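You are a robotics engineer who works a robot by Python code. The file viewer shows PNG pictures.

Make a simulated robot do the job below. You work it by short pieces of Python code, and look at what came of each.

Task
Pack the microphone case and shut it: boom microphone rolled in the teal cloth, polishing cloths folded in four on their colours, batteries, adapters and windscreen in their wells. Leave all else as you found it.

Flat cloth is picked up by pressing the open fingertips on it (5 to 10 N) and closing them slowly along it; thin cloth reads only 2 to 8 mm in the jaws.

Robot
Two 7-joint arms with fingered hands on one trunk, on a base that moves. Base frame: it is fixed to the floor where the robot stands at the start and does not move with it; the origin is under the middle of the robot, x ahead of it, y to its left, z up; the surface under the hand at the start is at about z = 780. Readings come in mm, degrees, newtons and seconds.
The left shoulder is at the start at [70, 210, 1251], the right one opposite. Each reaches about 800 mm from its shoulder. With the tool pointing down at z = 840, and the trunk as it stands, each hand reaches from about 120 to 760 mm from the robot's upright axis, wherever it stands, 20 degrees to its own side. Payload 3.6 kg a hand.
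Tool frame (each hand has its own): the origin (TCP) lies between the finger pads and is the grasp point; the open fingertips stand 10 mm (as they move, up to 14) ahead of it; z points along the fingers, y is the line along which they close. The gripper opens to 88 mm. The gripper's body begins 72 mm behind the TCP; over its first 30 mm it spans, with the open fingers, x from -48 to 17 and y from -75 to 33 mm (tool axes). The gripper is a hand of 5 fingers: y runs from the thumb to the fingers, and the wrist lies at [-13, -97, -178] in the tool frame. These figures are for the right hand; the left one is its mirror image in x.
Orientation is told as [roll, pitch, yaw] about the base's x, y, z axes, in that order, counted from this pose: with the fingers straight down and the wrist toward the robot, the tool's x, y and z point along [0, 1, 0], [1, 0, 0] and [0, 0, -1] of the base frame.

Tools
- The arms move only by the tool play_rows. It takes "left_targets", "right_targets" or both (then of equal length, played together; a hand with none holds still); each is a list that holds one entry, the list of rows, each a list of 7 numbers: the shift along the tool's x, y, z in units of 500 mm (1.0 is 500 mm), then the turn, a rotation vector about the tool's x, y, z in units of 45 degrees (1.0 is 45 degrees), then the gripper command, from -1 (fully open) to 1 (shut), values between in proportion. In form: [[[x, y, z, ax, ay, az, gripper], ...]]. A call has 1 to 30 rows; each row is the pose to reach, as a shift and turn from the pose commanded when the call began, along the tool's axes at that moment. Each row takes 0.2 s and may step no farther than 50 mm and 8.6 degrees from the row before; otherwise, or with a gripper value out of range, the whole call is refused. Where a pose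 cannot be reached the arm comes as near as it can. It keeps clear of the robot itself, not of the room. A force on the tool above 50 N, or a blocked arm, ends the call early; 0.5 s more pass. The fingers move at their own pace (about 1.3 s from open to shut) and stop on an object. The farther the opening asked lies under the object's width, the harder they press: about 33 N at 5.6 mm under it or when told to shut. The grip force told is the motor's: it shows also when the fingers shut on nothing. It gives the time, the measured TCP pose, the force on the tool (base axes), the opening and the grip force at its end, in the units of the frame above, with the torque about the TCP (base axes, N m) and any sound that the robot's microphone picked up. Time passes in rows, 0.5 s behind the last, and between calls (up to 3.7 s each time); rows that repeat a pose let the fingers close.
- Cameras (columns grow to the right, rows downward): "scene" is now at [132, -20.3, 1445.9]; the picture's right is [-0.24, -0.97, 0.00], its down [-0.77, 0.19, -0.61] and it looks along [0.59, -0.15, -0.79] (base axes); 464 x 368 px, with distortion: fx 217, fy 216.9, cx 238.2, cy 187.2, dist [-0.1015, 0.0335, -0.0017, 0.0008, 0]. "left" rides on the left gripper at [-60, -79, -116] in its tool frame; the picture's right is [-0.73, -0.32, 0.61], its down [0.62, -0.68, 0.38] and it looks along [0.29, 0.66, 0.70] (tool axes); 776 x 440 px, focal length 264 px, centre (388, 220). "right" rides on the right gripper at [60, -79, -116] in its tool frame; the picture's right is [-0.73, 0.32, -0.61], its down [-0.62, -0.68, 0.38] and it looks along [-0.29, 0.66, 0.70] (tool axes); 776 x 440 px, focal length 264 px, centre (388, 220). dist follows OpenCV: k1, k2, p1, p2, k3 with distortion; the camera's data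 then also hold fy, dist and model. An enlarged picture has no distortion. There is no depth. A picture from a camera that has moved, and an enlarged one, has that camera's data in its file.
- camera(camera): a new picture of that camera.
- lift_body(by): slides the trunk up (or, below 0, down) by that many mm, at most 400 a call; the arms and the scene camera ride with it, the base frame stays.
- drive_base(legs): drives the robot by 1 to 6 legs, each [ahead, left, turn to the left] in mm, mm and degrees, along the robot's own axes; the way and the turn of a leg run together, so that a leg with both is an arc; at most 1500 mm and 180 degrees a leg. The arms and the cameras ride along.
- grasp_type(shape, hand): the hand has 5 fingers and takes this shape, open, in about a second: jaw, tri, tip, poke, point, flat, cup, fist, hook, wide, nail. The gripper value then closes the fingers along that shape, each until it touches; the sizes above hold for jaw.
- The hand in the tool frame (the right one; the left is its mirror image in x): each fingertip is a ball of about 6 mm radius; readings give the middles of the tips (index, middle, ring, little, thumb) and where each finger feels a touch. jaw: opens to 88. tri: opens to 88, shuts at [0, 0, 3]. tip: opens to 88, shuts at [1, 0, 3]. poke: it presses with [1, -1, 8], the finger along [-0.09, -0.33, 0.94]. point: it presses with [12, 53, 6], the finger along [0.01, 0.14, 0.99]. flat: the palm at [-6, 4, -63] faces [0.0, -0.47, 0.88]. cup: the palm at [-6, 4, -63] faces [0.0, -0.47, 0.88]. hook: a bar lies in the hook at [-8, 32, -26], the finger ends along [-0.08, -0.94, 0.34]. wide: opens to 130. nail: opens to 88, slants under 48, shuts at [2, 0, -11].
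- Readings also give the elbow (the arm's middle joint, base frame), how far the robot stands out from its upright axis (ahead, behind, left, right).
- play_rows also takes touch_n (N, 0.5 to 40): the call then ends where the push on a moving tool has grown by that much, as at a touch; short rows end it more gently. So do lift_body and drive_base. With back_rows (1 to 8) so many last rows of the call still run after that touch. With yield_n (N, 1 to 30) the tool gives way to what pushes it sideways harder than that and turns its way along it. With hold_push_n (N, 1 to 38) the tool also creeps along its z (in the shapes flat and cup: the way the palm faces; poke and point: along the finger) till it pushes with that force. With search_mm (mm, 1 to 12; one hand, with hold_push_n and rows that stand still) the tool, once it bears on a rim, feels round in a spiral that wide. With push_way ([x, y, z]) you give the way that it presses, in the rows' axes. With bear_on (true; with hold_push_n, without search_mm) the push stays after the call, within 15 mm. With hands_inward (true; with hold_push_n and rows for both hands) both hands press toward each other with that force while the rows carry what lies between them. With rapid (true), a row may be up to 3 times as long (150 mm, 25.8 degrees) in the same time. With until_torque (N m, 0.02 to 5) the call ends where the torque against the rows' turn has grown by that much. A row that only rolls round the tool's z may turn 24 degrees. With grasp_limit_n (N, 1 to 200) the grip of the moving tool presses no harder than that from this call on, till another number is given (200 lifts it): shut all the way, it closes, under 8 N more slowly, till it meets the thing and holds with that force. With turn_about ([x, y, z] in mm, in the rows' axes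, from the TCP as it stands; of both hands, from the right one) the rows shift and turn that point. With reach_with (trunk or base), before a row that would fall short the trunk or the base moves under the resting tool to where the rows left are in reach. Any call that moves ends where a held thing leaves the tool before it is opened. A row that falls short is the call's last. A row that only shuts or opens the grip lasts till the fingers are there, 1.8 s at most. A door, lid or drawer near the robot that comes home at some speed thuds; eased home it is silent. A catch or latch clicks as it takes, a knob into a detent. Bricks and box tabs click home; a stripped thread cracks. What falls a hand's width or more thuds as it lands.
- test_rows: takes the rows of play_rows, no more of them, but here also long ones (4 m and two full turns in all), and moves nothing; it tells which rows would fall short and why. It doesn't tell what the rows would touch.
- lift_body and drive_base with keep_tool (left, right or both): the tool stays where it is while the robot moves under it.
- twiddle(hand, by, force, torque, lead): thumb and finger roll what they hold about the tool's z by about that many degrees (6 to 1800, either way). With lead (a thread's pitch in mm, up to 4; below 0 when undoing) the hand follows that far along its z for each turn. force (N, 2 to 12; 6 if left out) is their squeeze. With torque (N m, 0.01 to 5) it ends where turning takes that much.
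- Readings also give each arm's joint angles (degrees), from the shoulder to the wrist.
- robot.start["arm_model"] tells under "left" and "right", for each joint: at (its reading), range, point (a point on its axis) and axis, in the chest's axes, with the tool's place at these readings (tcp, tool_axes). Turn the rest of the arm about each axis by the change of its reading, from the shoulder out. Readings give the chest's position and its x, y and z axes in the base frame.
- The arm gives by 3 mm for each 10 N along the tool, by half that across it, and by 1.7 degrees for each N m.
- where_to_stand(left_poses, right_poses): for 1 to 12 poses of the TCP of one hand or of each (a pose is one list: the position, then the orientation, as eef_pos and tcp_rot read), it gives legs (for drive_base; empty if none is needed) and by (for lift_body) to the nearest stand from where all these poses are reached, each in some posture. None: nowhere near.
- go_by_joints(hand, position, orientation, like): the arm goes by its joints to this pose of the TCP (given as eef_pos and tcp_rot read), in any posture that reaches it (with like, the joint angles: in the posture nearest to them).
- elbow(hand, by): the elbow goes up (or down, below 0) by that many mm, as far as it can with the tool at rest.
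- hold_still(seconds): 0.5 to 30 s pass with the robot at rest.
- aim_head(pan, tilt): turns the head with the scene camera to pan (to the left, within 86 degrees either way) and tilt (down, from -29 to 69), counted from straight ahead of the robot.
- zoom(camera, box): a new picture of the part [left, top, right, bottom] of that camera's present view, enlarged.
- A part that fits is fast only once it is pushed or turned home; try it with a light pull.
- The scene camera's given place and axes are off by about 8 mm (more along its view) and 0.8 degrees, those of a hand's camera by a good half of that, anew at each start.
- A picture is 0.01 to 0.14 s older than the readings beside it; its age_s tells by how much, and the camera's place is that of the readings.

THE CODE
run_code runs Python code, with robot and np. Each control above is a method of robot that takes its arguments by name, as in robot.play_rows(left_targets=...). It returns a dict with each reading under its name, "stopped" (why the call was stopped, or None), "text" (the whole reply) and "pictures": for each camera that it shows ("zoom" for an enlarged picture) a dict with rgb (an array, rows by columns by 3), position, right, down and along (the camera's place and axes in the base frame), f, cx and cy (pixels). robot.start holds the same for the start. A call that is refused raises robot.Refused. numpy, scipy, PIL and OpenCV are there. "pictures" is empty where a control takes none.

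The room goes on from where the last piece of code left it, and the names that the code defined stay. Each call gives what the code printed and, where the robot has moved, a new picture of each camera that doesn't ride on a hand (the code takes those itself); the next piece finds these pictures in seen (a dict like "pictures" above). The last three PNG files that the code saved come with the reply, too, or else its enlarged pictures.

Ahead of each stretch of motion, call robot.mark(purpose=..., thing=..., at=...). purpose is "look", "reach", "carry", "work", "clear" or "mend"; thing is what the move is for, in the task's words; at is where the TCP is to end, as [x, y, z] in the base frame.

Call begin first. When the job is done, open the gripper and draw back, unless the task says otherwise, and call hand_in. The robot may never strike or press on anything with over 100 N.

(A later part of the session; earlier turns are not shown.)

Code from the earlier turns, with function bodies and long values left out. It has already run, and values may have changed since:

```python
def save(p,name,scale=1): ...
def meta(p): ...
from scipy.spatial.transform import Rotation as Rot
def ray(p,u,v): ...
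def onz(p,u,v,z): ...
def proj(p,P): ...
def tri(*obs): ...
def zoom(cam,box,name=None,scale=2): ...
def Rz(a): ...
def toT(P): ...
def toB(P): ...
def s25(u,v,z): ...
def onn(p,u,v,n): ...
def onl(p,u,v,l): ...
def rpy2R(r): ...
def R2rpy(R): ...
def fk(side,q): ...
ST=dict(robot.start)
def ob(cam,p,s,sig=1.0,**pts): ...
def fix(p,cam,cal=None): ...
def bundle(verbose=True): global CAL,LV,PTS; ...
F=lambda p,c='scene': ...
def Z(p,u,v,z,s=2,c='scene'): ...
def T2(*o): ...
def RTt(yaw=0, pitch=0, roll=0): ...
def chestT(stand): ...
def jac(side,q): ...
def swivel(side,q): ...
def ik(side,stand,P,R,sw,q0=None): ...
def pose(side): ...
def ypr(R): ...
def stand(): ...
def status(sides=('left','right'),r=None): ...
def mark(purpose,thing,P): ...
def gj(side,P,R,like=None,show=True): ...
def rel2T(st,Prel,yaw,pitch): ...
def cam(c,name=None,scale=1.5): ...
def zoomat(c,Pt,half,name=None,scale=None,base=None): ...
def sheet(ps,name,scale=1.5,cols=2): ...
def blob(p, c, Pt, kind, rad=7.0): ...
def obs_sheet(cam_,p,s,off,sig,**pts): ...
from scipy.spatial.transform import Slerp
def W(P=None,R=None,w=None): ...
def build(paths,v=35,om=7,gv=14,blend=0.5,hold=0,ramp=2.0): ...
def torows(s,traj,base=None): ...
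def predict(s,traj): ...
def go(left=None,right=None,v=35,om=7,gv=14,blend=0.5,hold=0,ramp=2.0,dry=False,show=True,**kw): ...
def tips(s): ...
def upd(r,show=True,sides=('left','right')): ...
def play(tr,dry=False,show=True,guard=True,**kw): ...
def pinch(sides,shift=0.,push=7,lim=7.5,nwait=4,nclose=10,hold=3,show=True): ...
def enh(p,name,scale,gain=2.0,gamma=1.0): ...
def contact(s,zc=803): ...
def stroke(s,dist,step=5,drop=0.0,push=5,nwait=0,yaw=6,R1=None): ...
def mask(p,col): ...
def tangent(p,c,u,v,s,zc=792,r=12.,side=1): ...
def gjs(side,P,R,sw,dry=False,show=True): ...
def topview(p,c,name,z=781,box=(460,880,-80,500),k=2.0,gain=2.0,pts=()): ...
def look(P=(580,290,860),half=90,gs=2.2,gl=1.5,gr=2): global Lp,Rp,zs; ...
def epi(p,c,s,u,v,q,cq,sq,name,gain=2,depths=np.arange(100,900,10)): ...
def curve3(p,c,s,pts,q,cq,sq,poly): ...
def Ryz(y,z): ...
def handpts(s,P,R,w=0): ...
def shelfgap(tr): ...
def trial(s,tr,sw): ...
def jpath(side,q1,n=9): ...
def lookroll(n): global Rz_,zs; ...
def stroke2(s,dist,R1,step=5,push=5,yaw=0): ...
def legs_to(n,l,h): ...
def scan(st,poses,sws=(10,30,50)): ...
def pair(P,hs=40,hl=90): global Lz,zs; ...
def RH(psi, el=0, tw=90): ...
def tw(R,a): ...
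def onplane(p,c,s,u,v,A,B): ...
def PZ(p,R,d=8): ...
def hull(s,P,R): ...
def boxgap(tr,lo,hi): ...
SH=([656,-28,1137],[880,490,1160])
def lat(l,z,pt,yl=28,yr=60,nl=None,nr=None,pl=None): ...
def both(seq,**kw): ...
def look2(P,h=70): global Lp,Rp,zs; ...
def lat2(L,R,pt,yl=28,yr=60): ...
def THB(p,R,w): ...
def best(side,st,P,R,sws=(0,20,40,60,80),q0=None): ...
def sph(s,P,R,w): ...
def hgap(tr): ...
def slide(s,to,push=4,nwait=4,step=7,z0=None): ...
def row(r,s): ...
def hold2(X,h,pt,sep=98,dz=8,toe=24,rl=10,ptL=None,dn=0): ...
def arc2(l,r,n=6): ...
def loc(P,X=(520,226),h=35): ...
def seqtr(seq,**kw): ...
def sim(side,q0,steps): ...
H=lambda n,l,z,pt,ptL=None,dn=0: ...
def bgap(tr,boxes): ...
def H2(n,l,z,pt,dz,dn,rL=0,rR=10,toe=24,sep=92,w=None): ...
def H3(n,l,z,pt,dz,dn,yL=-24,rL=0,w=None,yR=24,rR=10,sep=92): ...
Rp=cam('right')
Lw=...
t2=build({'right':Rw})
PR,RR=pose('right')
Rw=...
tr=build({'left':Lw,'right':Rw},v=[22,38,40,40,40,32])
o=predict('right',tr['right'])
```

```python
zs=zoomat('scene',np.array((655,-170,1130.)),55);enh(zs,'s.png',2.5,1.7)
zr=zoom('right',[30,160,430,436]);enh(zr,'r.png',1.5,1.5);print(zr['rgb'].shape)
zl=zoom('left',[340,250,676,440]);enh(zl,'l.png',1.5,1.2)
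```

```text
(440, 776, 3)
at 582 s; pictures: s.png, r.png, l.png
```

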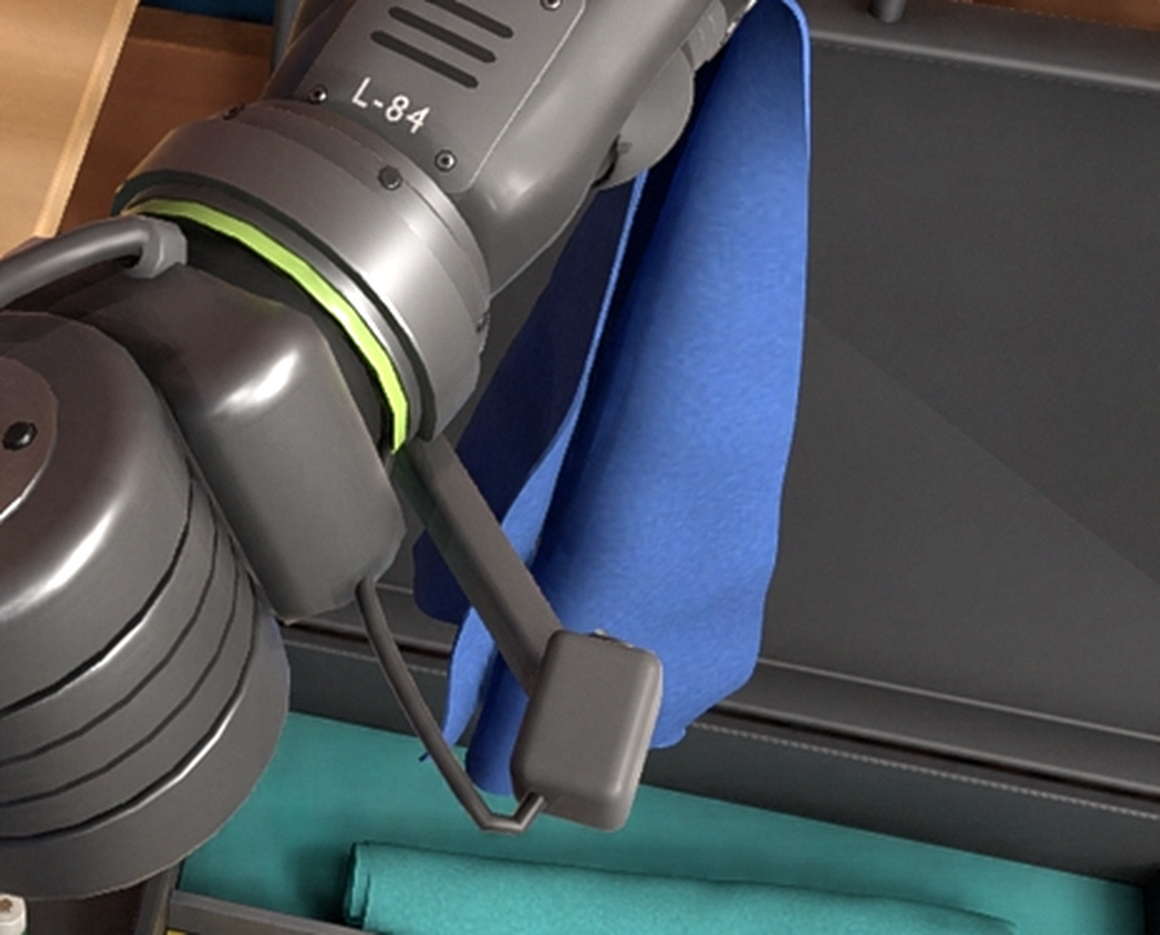

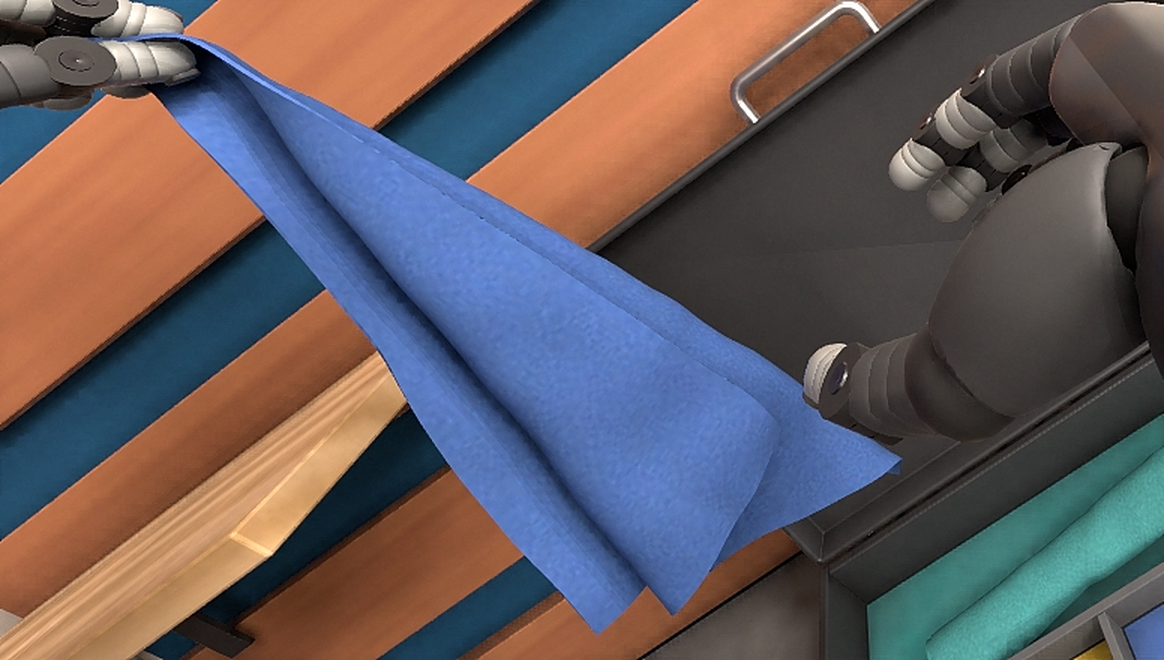

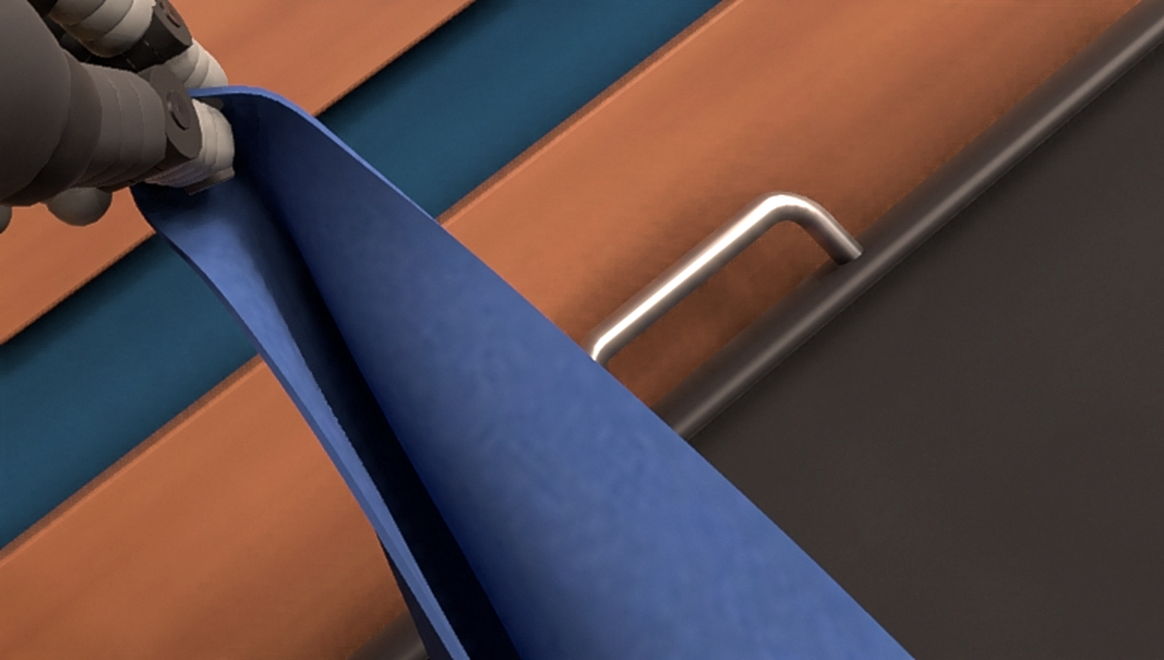

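```python
c1=curve3(zr,'right',1.5,[(265,215),(298,252),(330,290),(360,330),(385,362),(410,408),(450,470),(520,555),(598,634)],zs,'scene',2.5,[(660,120),(640,180),(610,290),(580,395),(540,460),(503,520),(460,625),(445,720),(422,760)]);print(c1.round(1))
print(T2((zr,'right',1.5,598,634),(zs,'scene',2.5,422,760)))
c2=curve3(zr,'right',1.5,[(190,40),(225,60),(260,85),(320,115),(380,150),(480,215),(600,290),(700,360),(770,412)],zs,'scene',2.5,[(785,0),(800,18),(806,50),(810,150),(805,300),(795,430),(775,560),(760,660),(750,680)]);print(c2.round(1))
c3=curve3(zr,'right',1.5,[(150,38),(190,40),(225,60),(260,85),(320,115),(380,150)],zl,'left',1.5,[(190,92),(250,88),(300,112),(370,168),(440,222),(595,360),(690,440),(915,659)]);print(c3.round(1))
c4=curve3(zr,'right',1.5,[(155,92),(180,125),(200,150),(232,183),(265,215)],zl,'left',1.5,[(133,190),(150,222),(200,272),(255,350),(320,445),(380,535),(430,620),(455,659)]);print(c4.round(1))
print(tips('left').round(1))
```

```text
[[ 641.8 -169.1 1242.8    0. ]
 [ 638.9 -168.7 1228.8    0.3]
 [ 634.7 -168.4 1214.     0.4]
 [ 630.2 -167.7 1199.2    0.4]
 [ 627.2 -166.9 1187.     0.2]
 [ 623.5 -162.5 1171.2    0. ]
 [ 619.2 -156.4 1147.5    0.4]
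 [ 612.7 -151.8 1110.2    0.1]
 [ 604.9 -151.7 1071.1    0.1]]
(array([ 602. , -150.4, 1069.2]), [3.7, 3.7])
[[ 646.3 -192.8 1288.9    4.9]
 [ 652.  -192.3 1282.8    1.2]
 [ 649.9 -195.7 1272.1    0.2]
 [ 650.5 -200.1 1256.2    0.2]
 [ 650.2 -204.4 1238.2    0.3]
 [ 648.5 -211.5 1204.4    0.2]
 [ 648.  -219.8 1159.4    0.4]
 [ 647.9 -225.8 1114.8    0.2]
 [ 645.6 -230.7 1079.9    0.1]]
[[ 652.5 -181.2 1294.8    8.7]
 [ 663.1 -180.8 1294.     5.4]
 [ 656.9 -188.9 1284.8    0.1]
 [ 652.2 -193.7 1272.8    0.1]
 [ 652.4 -198.8 1256.7    0. ]
 [ 651.9 -203.3 1238.6    0.1]]
[[ 656.3 -164.8 1286.6    6.7]
 [ 655.4 -163.2 1278.9    0.1]
 [ 650.1 -165.6 1269.1    0.1]
 [ 646.5 -166.6 1256.1    0.1]
 [ 643.7 -167.2 1243.1    0.1]]
[[ 657.7 -183.9 1295.3]
 [ 663.2 -173.4 1292.4]
 [ 664.4 -158.9 1291.7]
 [ 662.6 -143.5 1298.3]
 [ 655.7 -178.4 1287.1]]
at 582 s; pictures: none, as the robot has not moved
```

```python
z3=zoomat('right',np.array((645,-225,1075.)),65);enh(z3,'r.png',1.5,1.7)
z4=zoomat('right',np.array((652,-185,1285.)),65);enh(z4,'l.png',1.5,1.5)
z5=zoomat('scene',np.array((645,-215,1090.)),39);enh(z5,'s.png',2.5,1.6)
```

```text
at 582 s; pictures: r.png, l.png, s.png
```

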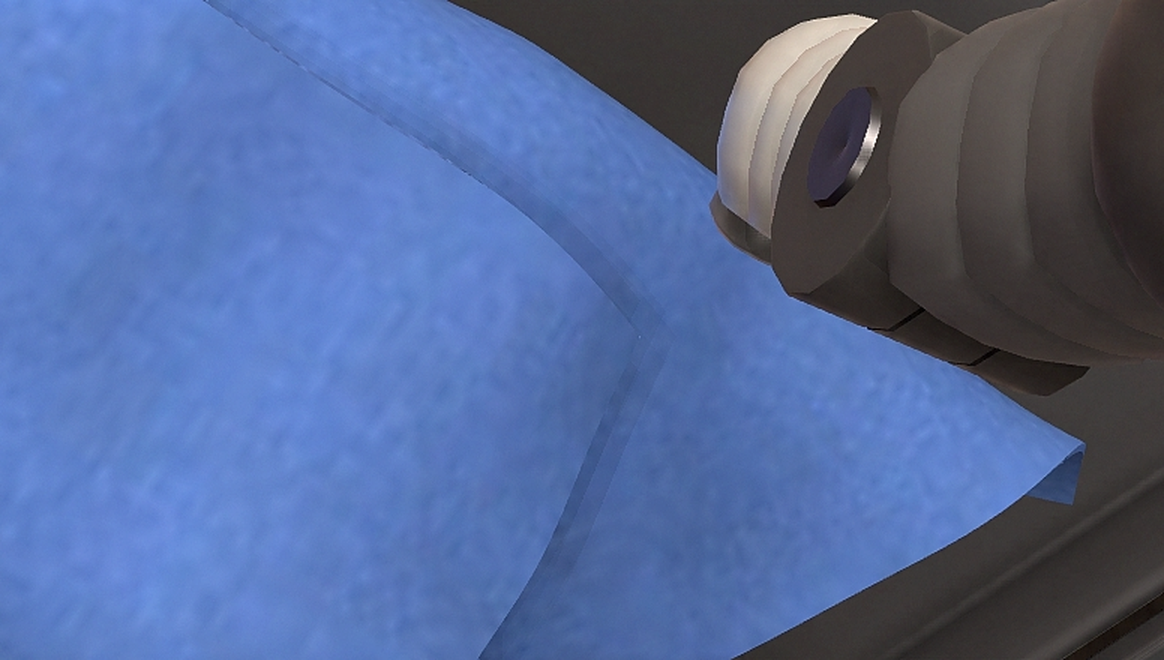

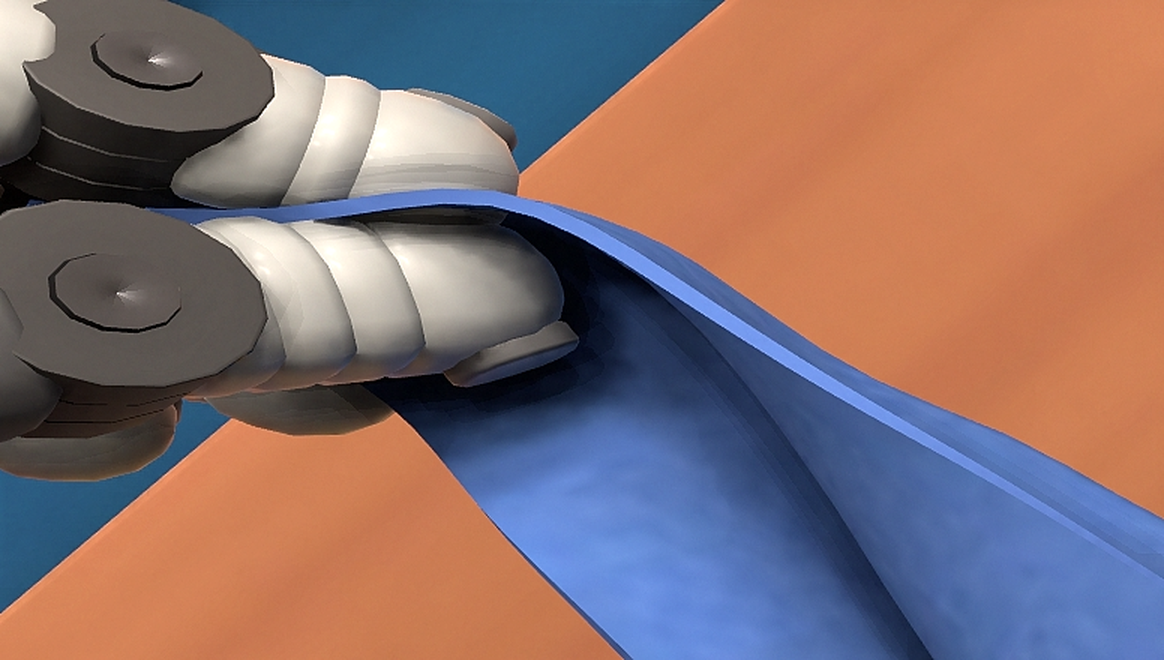

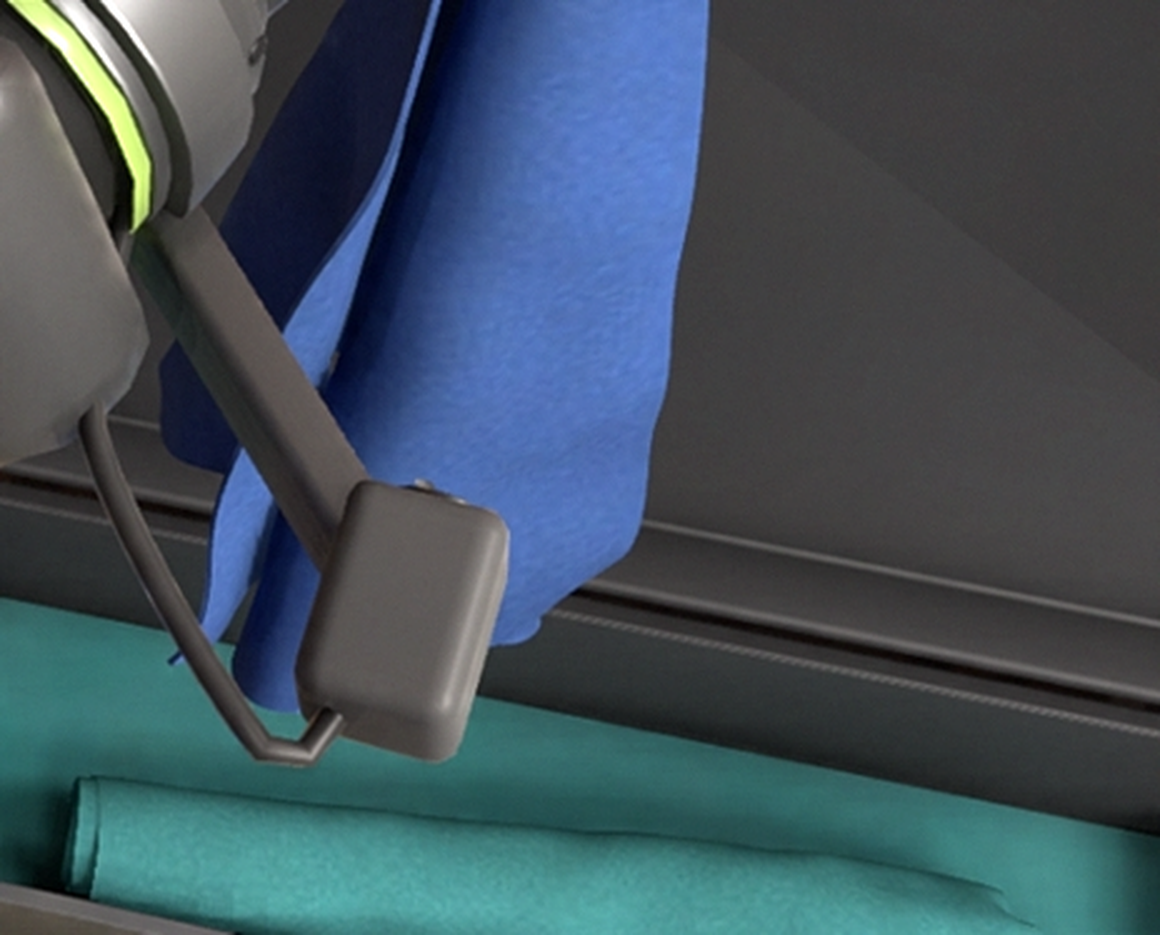

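```python
D2,e=T2((z3,'right',1.5,640,340),(z5,'scene',2.5,634,545));print(D2.round(1),e)
PL,RL=pose('left')
def ontool(p,c,s,u,v,P,R,y=0):
    o,d=ray(fix(p,c),u/s,v/s);o=R.T@(toT(o)-P);d=R.T@toT(d);return o+d*(y-o[1])/d[1]
for uv in((30,207),(150,215),(300,213),(440,197),(520,205)): print(uv,ontool(z4,'right',1.5,*uv,PL,RL,1).round(1))
c5=curve3(z4,'right',1.5,[(520,205),(600,243),(700,305),(800,370),(900,425),(1000,480),(1100,540)],zl,'left',1.5,[(190,92),(250,88),(300,112),(370,168),(440,222),(595,360),(690,440),(915,659)]);print(c5.round(1))
print([(RL.T@(x[:3]-PL)).round(1) for x in c5[:2]])
print(ST['left_fingertips'])
```

```text
[ 643.4 -230.2 1071. ] [0.2, 0.2]
(30, 207) [ -9.3   1.  -21.4]
(150, 215) [ -8.3   1.  -16.2]
(300, 213) [-8.8  1.  -9.3]
(440, 197) [-11.5   1.   -2.8]
(520, 205) [-10.4   1.    1.4]
[[ 662.1 -181.  1294.4    6.6]
 [ 666.2 -180.3 1292.7    2.2]
 [ 656.2 -190.  1282.6    0. ]
 [ 653.5 -193.4 1274.1    0.2]
 [ 653.1 -195.7 1266.5    0.1]
 [ 652.5 -198.1 1258.8    0.1]
 [ 652.1 -200.2 1251.     0.4]]
[array([2.2, 4.3, 5.6]), array([4.6, 4.4, 9.5])]
[[-2.3, 3.7, 2.8], [9.6, 1.5, 4.6], [23.2, -1.4, 0.5], [36.4, 0.7, -9.8], [1.9, -5.4, 3.0]]
at 582 s; pictures: none, as the robot has not moved
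```

```python
tgtM=np.array([647.,-200,1206])
for psi in (80,92):
    Rg=RH(psi,-12,-85)
    t2=build({'right':[W(tgtM-50*Rg[:,2],Rg,32),W(tgtM,Rg,28)]})
    print(psi,hgap(t2));o=predict('right',t2['right']);print(o[:,4].max().round(1),o[-1].round(),o[:,11].max().round())
    for sw in (45,): trial('right',t2['right'],sw)
```

```text
80 (62, 6, (4, 0))
0.0 [ 351. -597. 1238.   72.    0.   38.   51.  -63.  119.  -11.  -18.  147.] 167.0
right sw 45 dz -37 q0 [-26.  34. -12. 130. -34. -17. 139.] | elb l -621.0 -554.0 end [ 340. -590. 1219.] err 0.0 q [ 32.  49. -56. 119.   1. -18. 132.] q5max 32.0 q6max 19.0
92 (61, 8, (4, 0))
0.0 [ 371. -603. 1269.   80.    0.   50.   53.  -73.  111.  -21.   -1.  162.] 168.0
right sw 45 dz -37 q0 [-26.  34. -12. 130. -34. -17. 139.] | elb l -631.0 -553.0 end [ 371. -603. 1268.] err 0.0 q [ 49.  53. -72. 111.  -1.  -1. 142.] q5max 32.0 q6max 17.0
at 582 s; pictures: none, as the robot has not moved
```

```python
Rg=RH(80,-12,-85)
mark('reach','blue cloth',tgtM)
go(right=[W(tgtM-42*Rg[:,2],Rg,30)],v=26)
zs=zoomat('scene',np.array((650,-205,1205.)),39);enh(zs,'s.png',2.5,1.6)
zr=zoomat('right',np.array((650,-205,1205.)),130);enh(zr,'r.png',1.5,1.5)
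Lp=cam('left');enh(Lp,'l.png',1.5,1.2);print(tips('right').round(1))
```

```text
t=585.1 R P [ 641.4 -239.6 1211.7] ypr [-9.1  4.7 78. ] w 28.4 gf 0.0 F [ 0.4  0.7 -0.7] elb [ 325. -621. 1249.] sw 74 q [33, 57, -56, 121, -5, -13, 142]
[[ 660.4 -238.8 1217.6]
 [ 663.6 -240.9 1204.5]
 [ 664.1 -248.  1191.3]
 [ 665.4 -261.  1181. ]
 [ 621.5 -233.1 1209.3]]
at 585 s; pictures: scene, s.png, r.png, l.png
```

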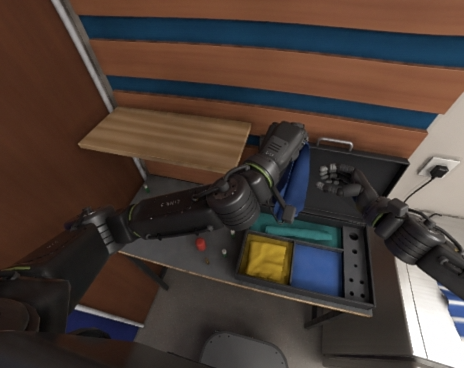

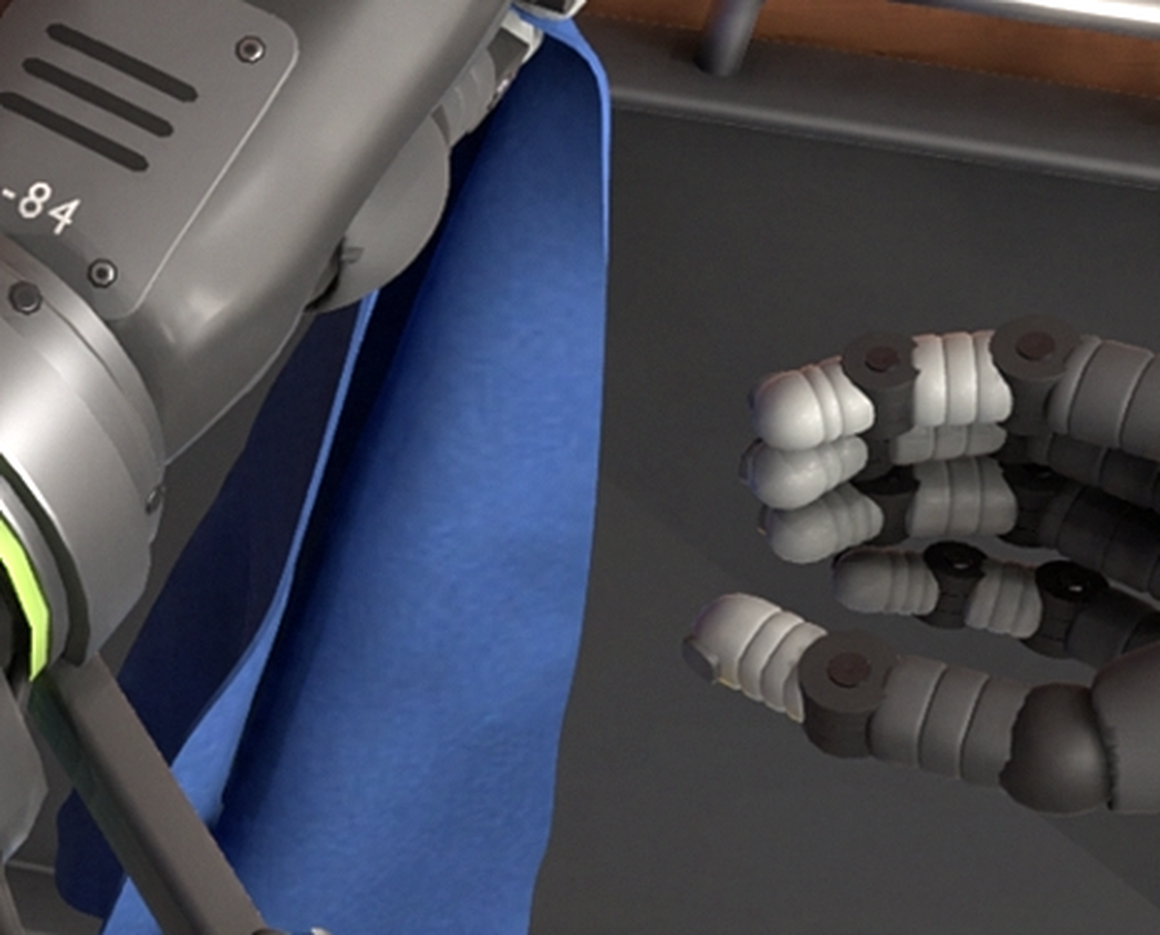

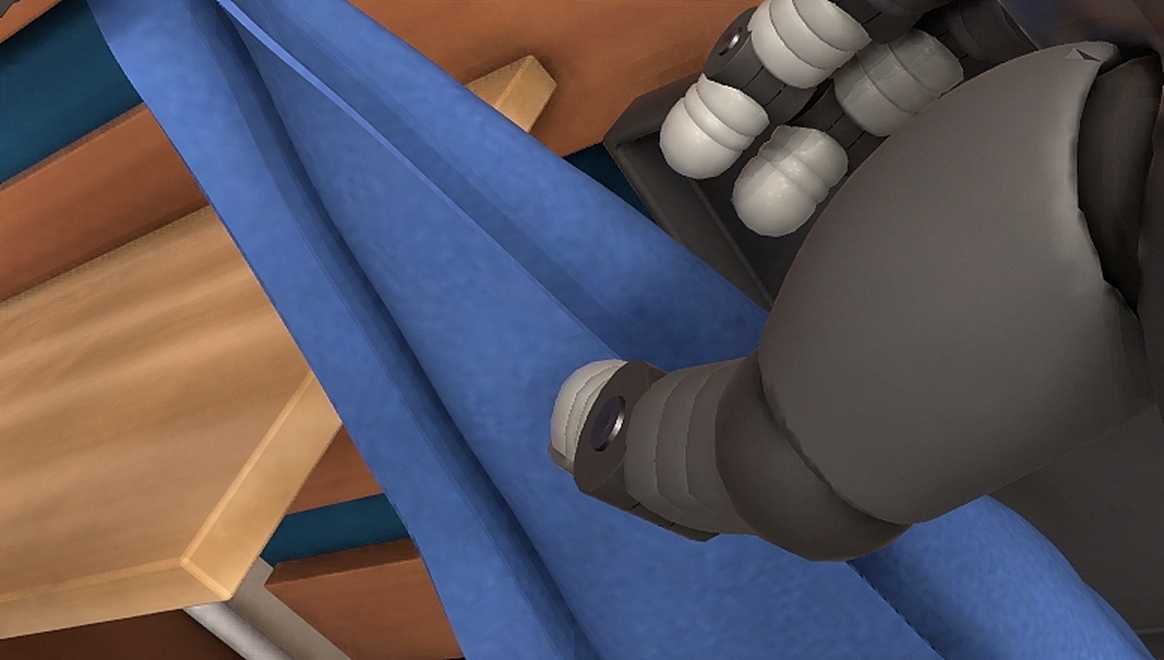

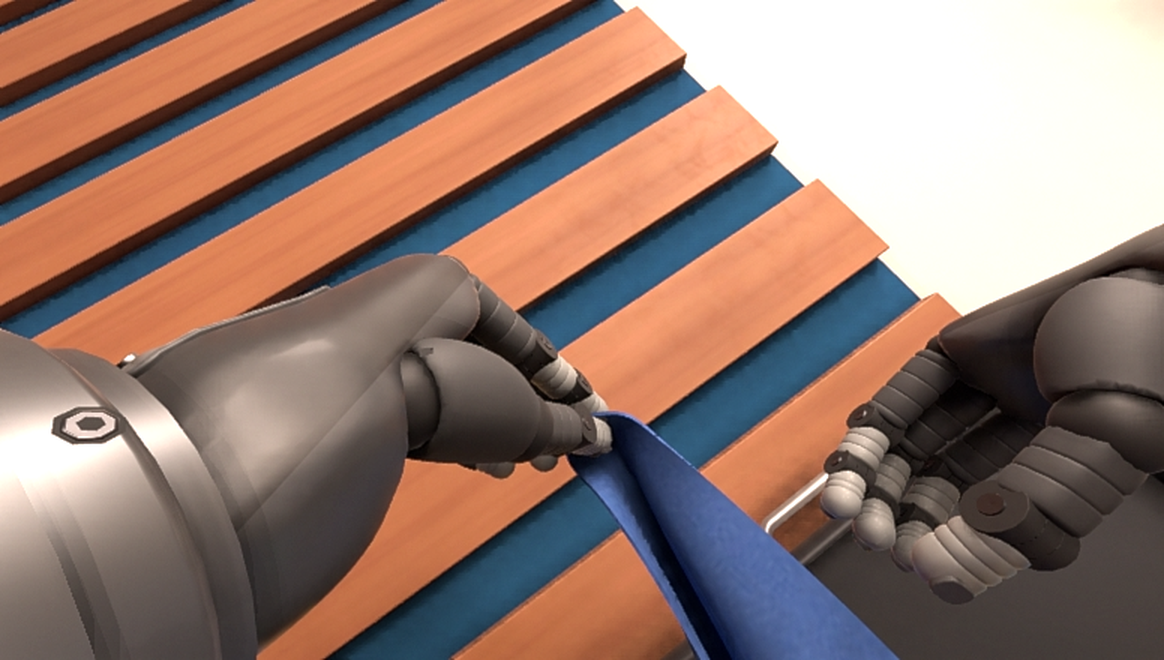

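```python
c=curve3(zr,'right',1.5,[(300,72),(380,138),(480,225),(560,305),(615,356)],zs,'scene',2.5,[(606,90),(608,200),(604,350),(599,480),(588,600),(565,710),(550,830)]);print(c.round(1))
e=np.array([np.interp(1206,c[::-1,2],c[::-1,j]) for j in range(3)]);print(e)
tgtM=e+np.array([-2,10,0]);tgtM[2]=1206
go(right=[W(tgtM,Rg,24)],v=14,show=False)
zs=zoomat('scene',np.array((650,-205,1205.)),39);enh(zs,'s.png',2.5,1.6)
zr=zoomat('right',np.array((650,-205,1205.)),130);enh(zr,'r.png',1.5,1.5);print(tips('right').round(1))
```

```text
[[ 649.5 -198.4 1261.7    0.1]
 [ 649.4 -201.4 1247.9    0.1]
 [ 648.5 -205.5 1229.4    0.1]
 [ 646.3 -209.  1213.2    0.2]
 [ 645.7 -211.2 1201.9    0. ]]
[ 645.9 -210.4 1206. ]
[[ 660.9 -197.9 1213.3]
 [ 662.1 -201.  1199.5]
 [ 661.8 -207.1 1186.4]
 [ 662.6 -219.1 1177.5]
 [ 625.  -194.8 1205.3]]
at 587 s; pictures: scene, s.png, r.png
```

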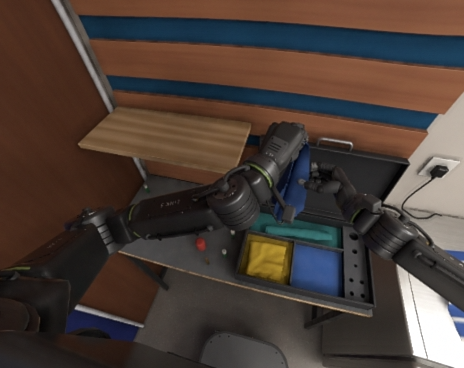

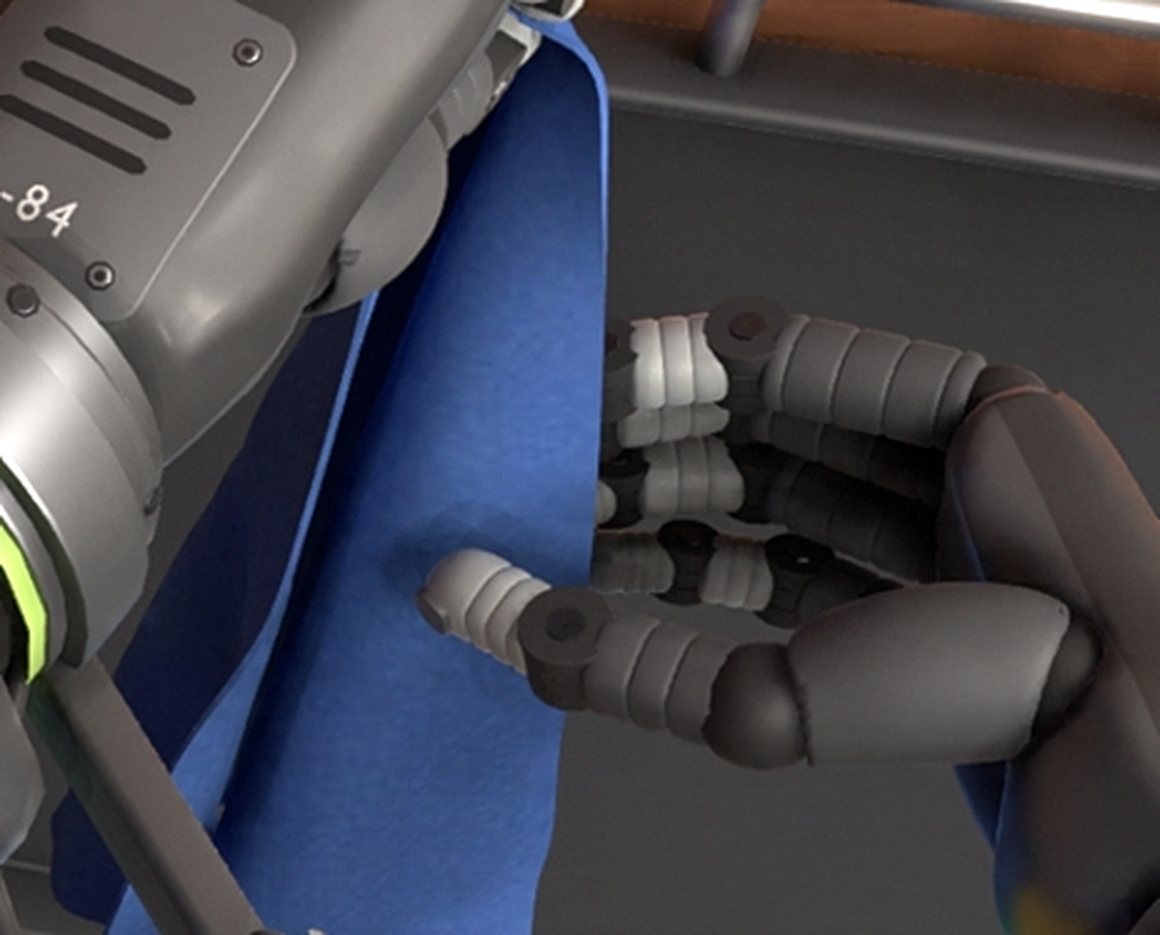

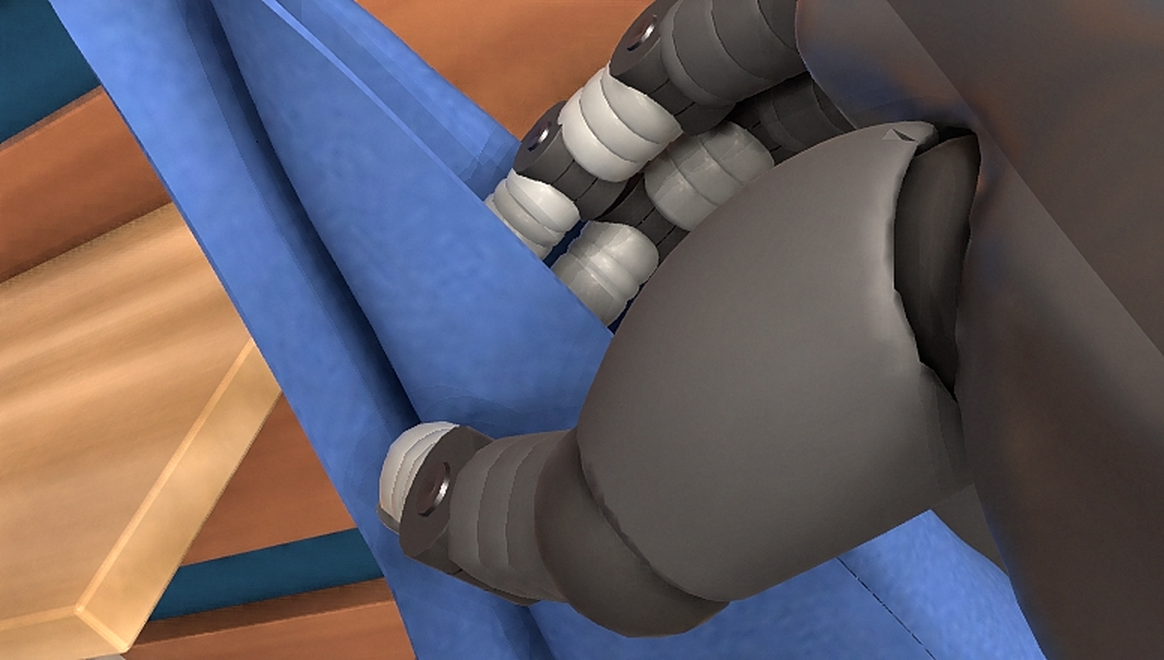

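```python
go(right=[W(tgtM+[0,0,0.5],Rg,0)],gv=8,hold=3)
zr=zoomat('right',np.array((650,-205,1205.)),130);enh(zr,'r.png',1.5,1.5);print(tips('right').round(1))
PL,RL=pose('left');PR,RR=pose('right');print(np.linalg.norm(PL+4*RL[:,2]-PR-4*RR[:,2]))
```

```text
extra {'left_mean force': [-0.16, -0.06, -0.69], 'right_mean force': [0.51, -0.22, 0.36]}
 t=589.0 R P [ 642.6 -200.7 1205.5] ypr [-9.1  5.2 77.8] w 0.1 gf 9.5 F [ 0.3 -0.1  1.5] elb [ 342. -596. 1224.] sw 69 q [34, 50, -58, 120, -5, -19, 139]
[[ 646.6 -196.  1210.5]
 [ 645.7 -198.4 1196.4]
 [ 642.7 -206.3 1182.4]
 [ 643.  -218.3 1171.8]
 [ 635.2 -195.6 1204.2]]
90.07138511742305
at 590 s; pictures: scene, r.png
```

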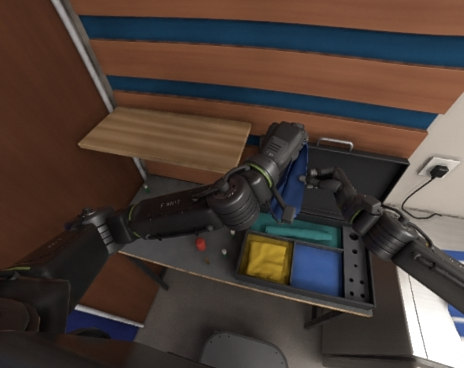

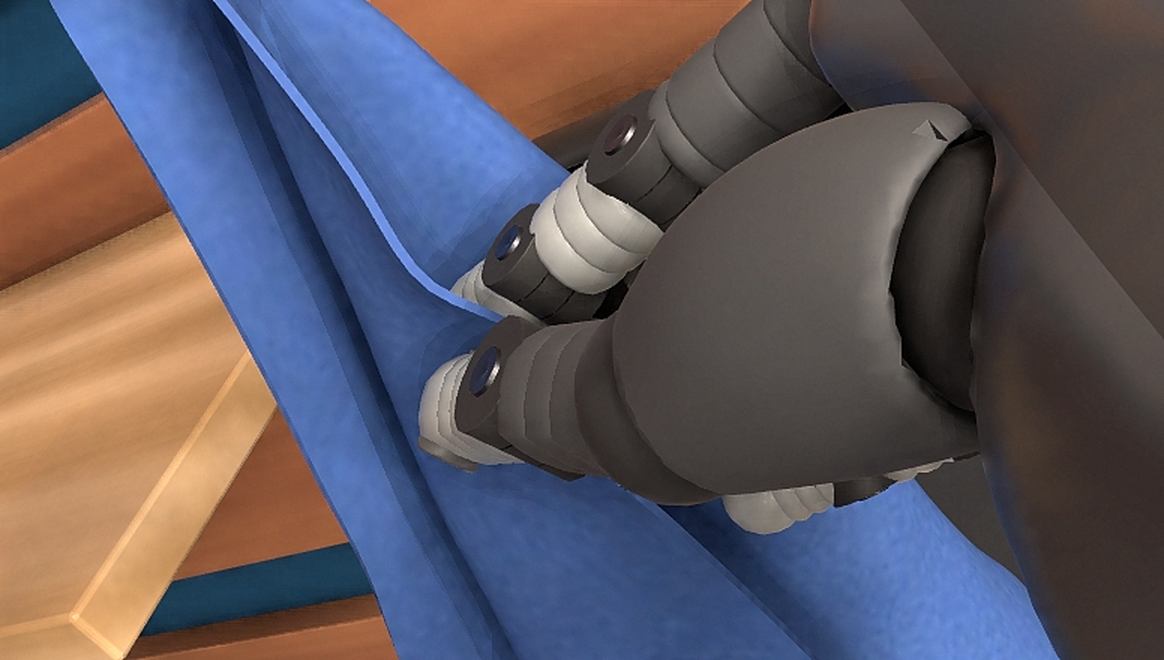

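```python
def arcR(l,r,n=6):
    # as arc2, pivoting on the right pinch
    PL,RL=pose('left');PR,RR=pose('right');a0=PL+4*RL[:,2];b0=PR+4*RR[:,2];a1=l[0]+4*l[1][:,2];b1=r[0]+4*r[1][:,2]
    d0,d1=a0-b0,a1-b1;sL=Slerp([0,1],Rot.from_matrix([RL,l[1]]));sR=Slerp([0,1],Rot.from_matrix([RR,r[1]]));out=[]
    for t in np.linspace(0,1,n+1)[1:]:
        d=d0*(1-t)+d1*t;d*=((1-t)*np.linalg.norm(d0)+t*np.linalg.norm(d1))/np.linalg.norm(d);b=b0*(1-t)+b1*t
        out.append((PZ(b+d,sL(t).as_matrix(),4),PZ(b,sR(t).as_matrix(),4)))
    return out
Mp=np.array([635.,-215,1215])
seq=arcR(PZ(Mp+[-5,84,-18],RH(-58,-5,70),4),PZ(Mp,RTt(22,76,0),4))
tr=seqtr(seq,v=20);print(len(tr['left']),hgap(tr),bgap(tr,[SH]))
for s in tr:
    o=predict(s,tr[s]);print(s,'err',o[:,4].max().round(1));print(o[::4].round(),o[-1].round())
```

```text
15 (61, 3, (4, 0)) {'left': (36.9, 14.0, 0.0, 9.0), 'right': (168.0, 0.0, 0.0, 4.0)}
left err 0.0
[[ 396.  186. 1194.   54.    0.   40.   32.  -60.  129.  -29.  -54.   70.]
 [ 356.  204. 1175.   50.    0.   30.   35.  -51.  131.  -29.  -46.   88.]
 [ 293.  208. 1147.   44.    0.   14.   35.  -41.  129.  -35.  -34.  109.]
 [ 238.  170. 1114.   31.    0.    1.   27.  -32.  124.  -40.  -22.  125.]] [ 227.  157. 1108.   27.    0.   -2.   24.  -31.  123.  -41.  -19.  128.]
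right err 0.0
[[ 341. -595. 1225.   69.    0.   34.   50.  -58.  120.   -6.  -19.  138.]
 [ 328. -586. 1205.   63.    0.   28.   48.  -55.  125.  -26.  -31.  128.]
 [ 317. -572. 1185.   59.    0.   23.   44.  -56.  127.  -50.  -39.  117.]
 [ 310. -559. 1170.   56.    0.   21.   41.  -59.  123.  -74.  -44.  109.]] [ 310. -557. 1168.   56.    0.   21.   41.  -60.  122.  -80.  -45.  108.]
at 590 s; pictures: none, as the robot has not moved
```

```python
mark('work','blue cloth',tr['left'][-1][0])
play(tr)
look2((635,-190,1100),75)
```

```text
t=594.5 L P [ 626.6 -127.6 1198.4] ypr [ 29.9  19.8 -84.4] w 0.0 gf 10.1 F [-0.4 -1.1  0.2] elb [ 229.  153. 1106.] sw 26 q [-2, 23, -30, 122, -38, -18, 126]
 t=594.5 R P [ 634.4 -216.8 1215.2] ypr [22.5 75.8 -0.4] w 0.1 gf 9.8 F [-0.2  2.5 -0.3] elb [ 313. -559. 1169.] sw 56 q [21, 41, -60, 122, -81, -45, 109]
at 597 s; pictures: scene, s.png, l.png, r.png
```

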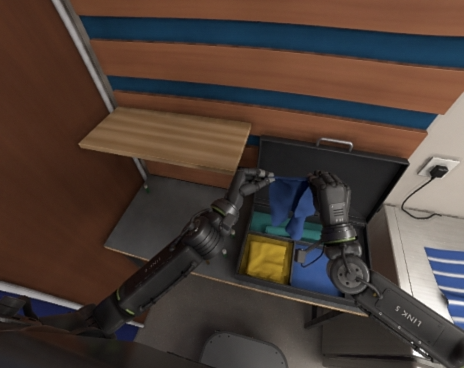

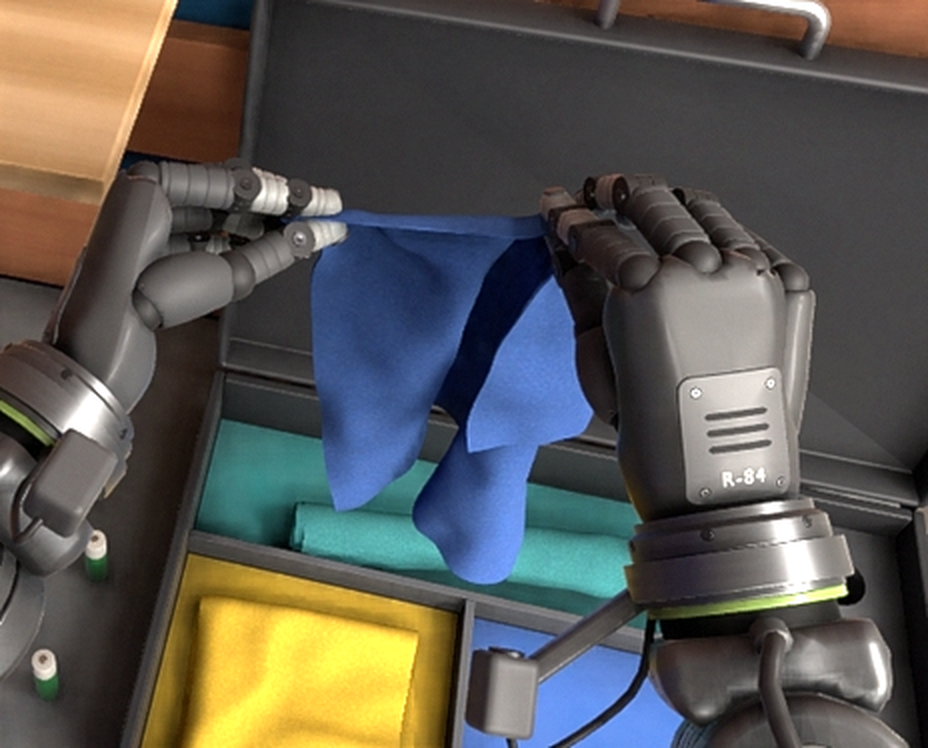

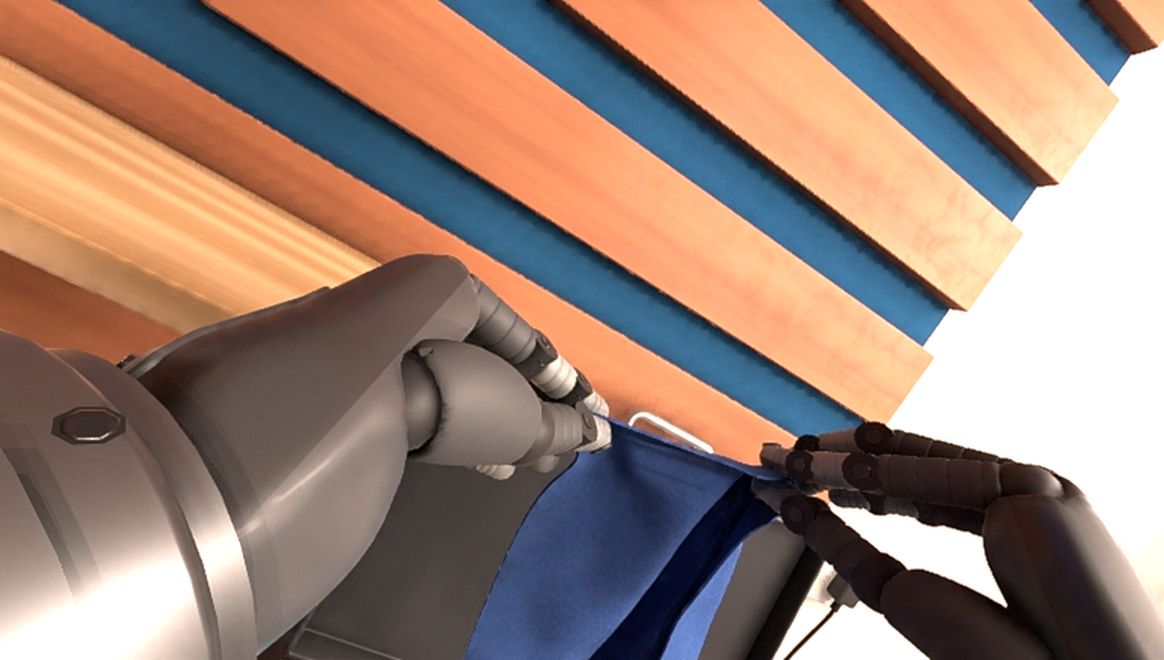

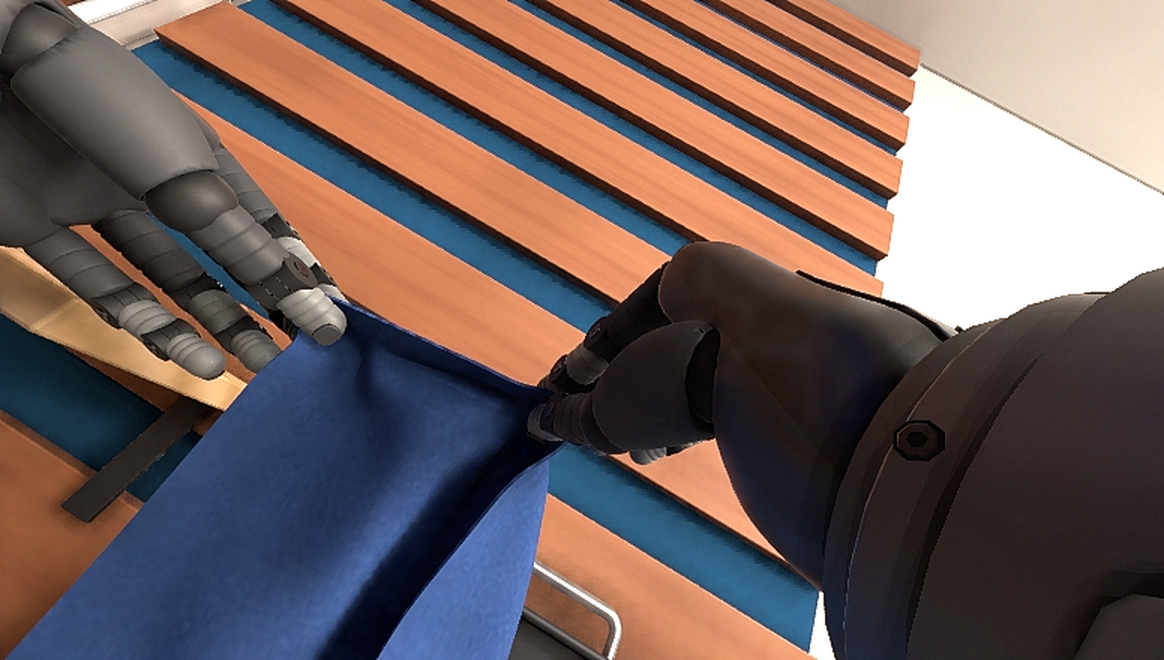

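```python
zs=zoomat('scene',np.array((620,-195,1130.)),42);enh(zs,'s.png',2.5,1.8)
enh(Rp,'r.png',1.5,2.0);enh(Lp,'l.png',1.5,1.8)
```

```text
at 599 s; pictures: s.png, r.png, l.png
```

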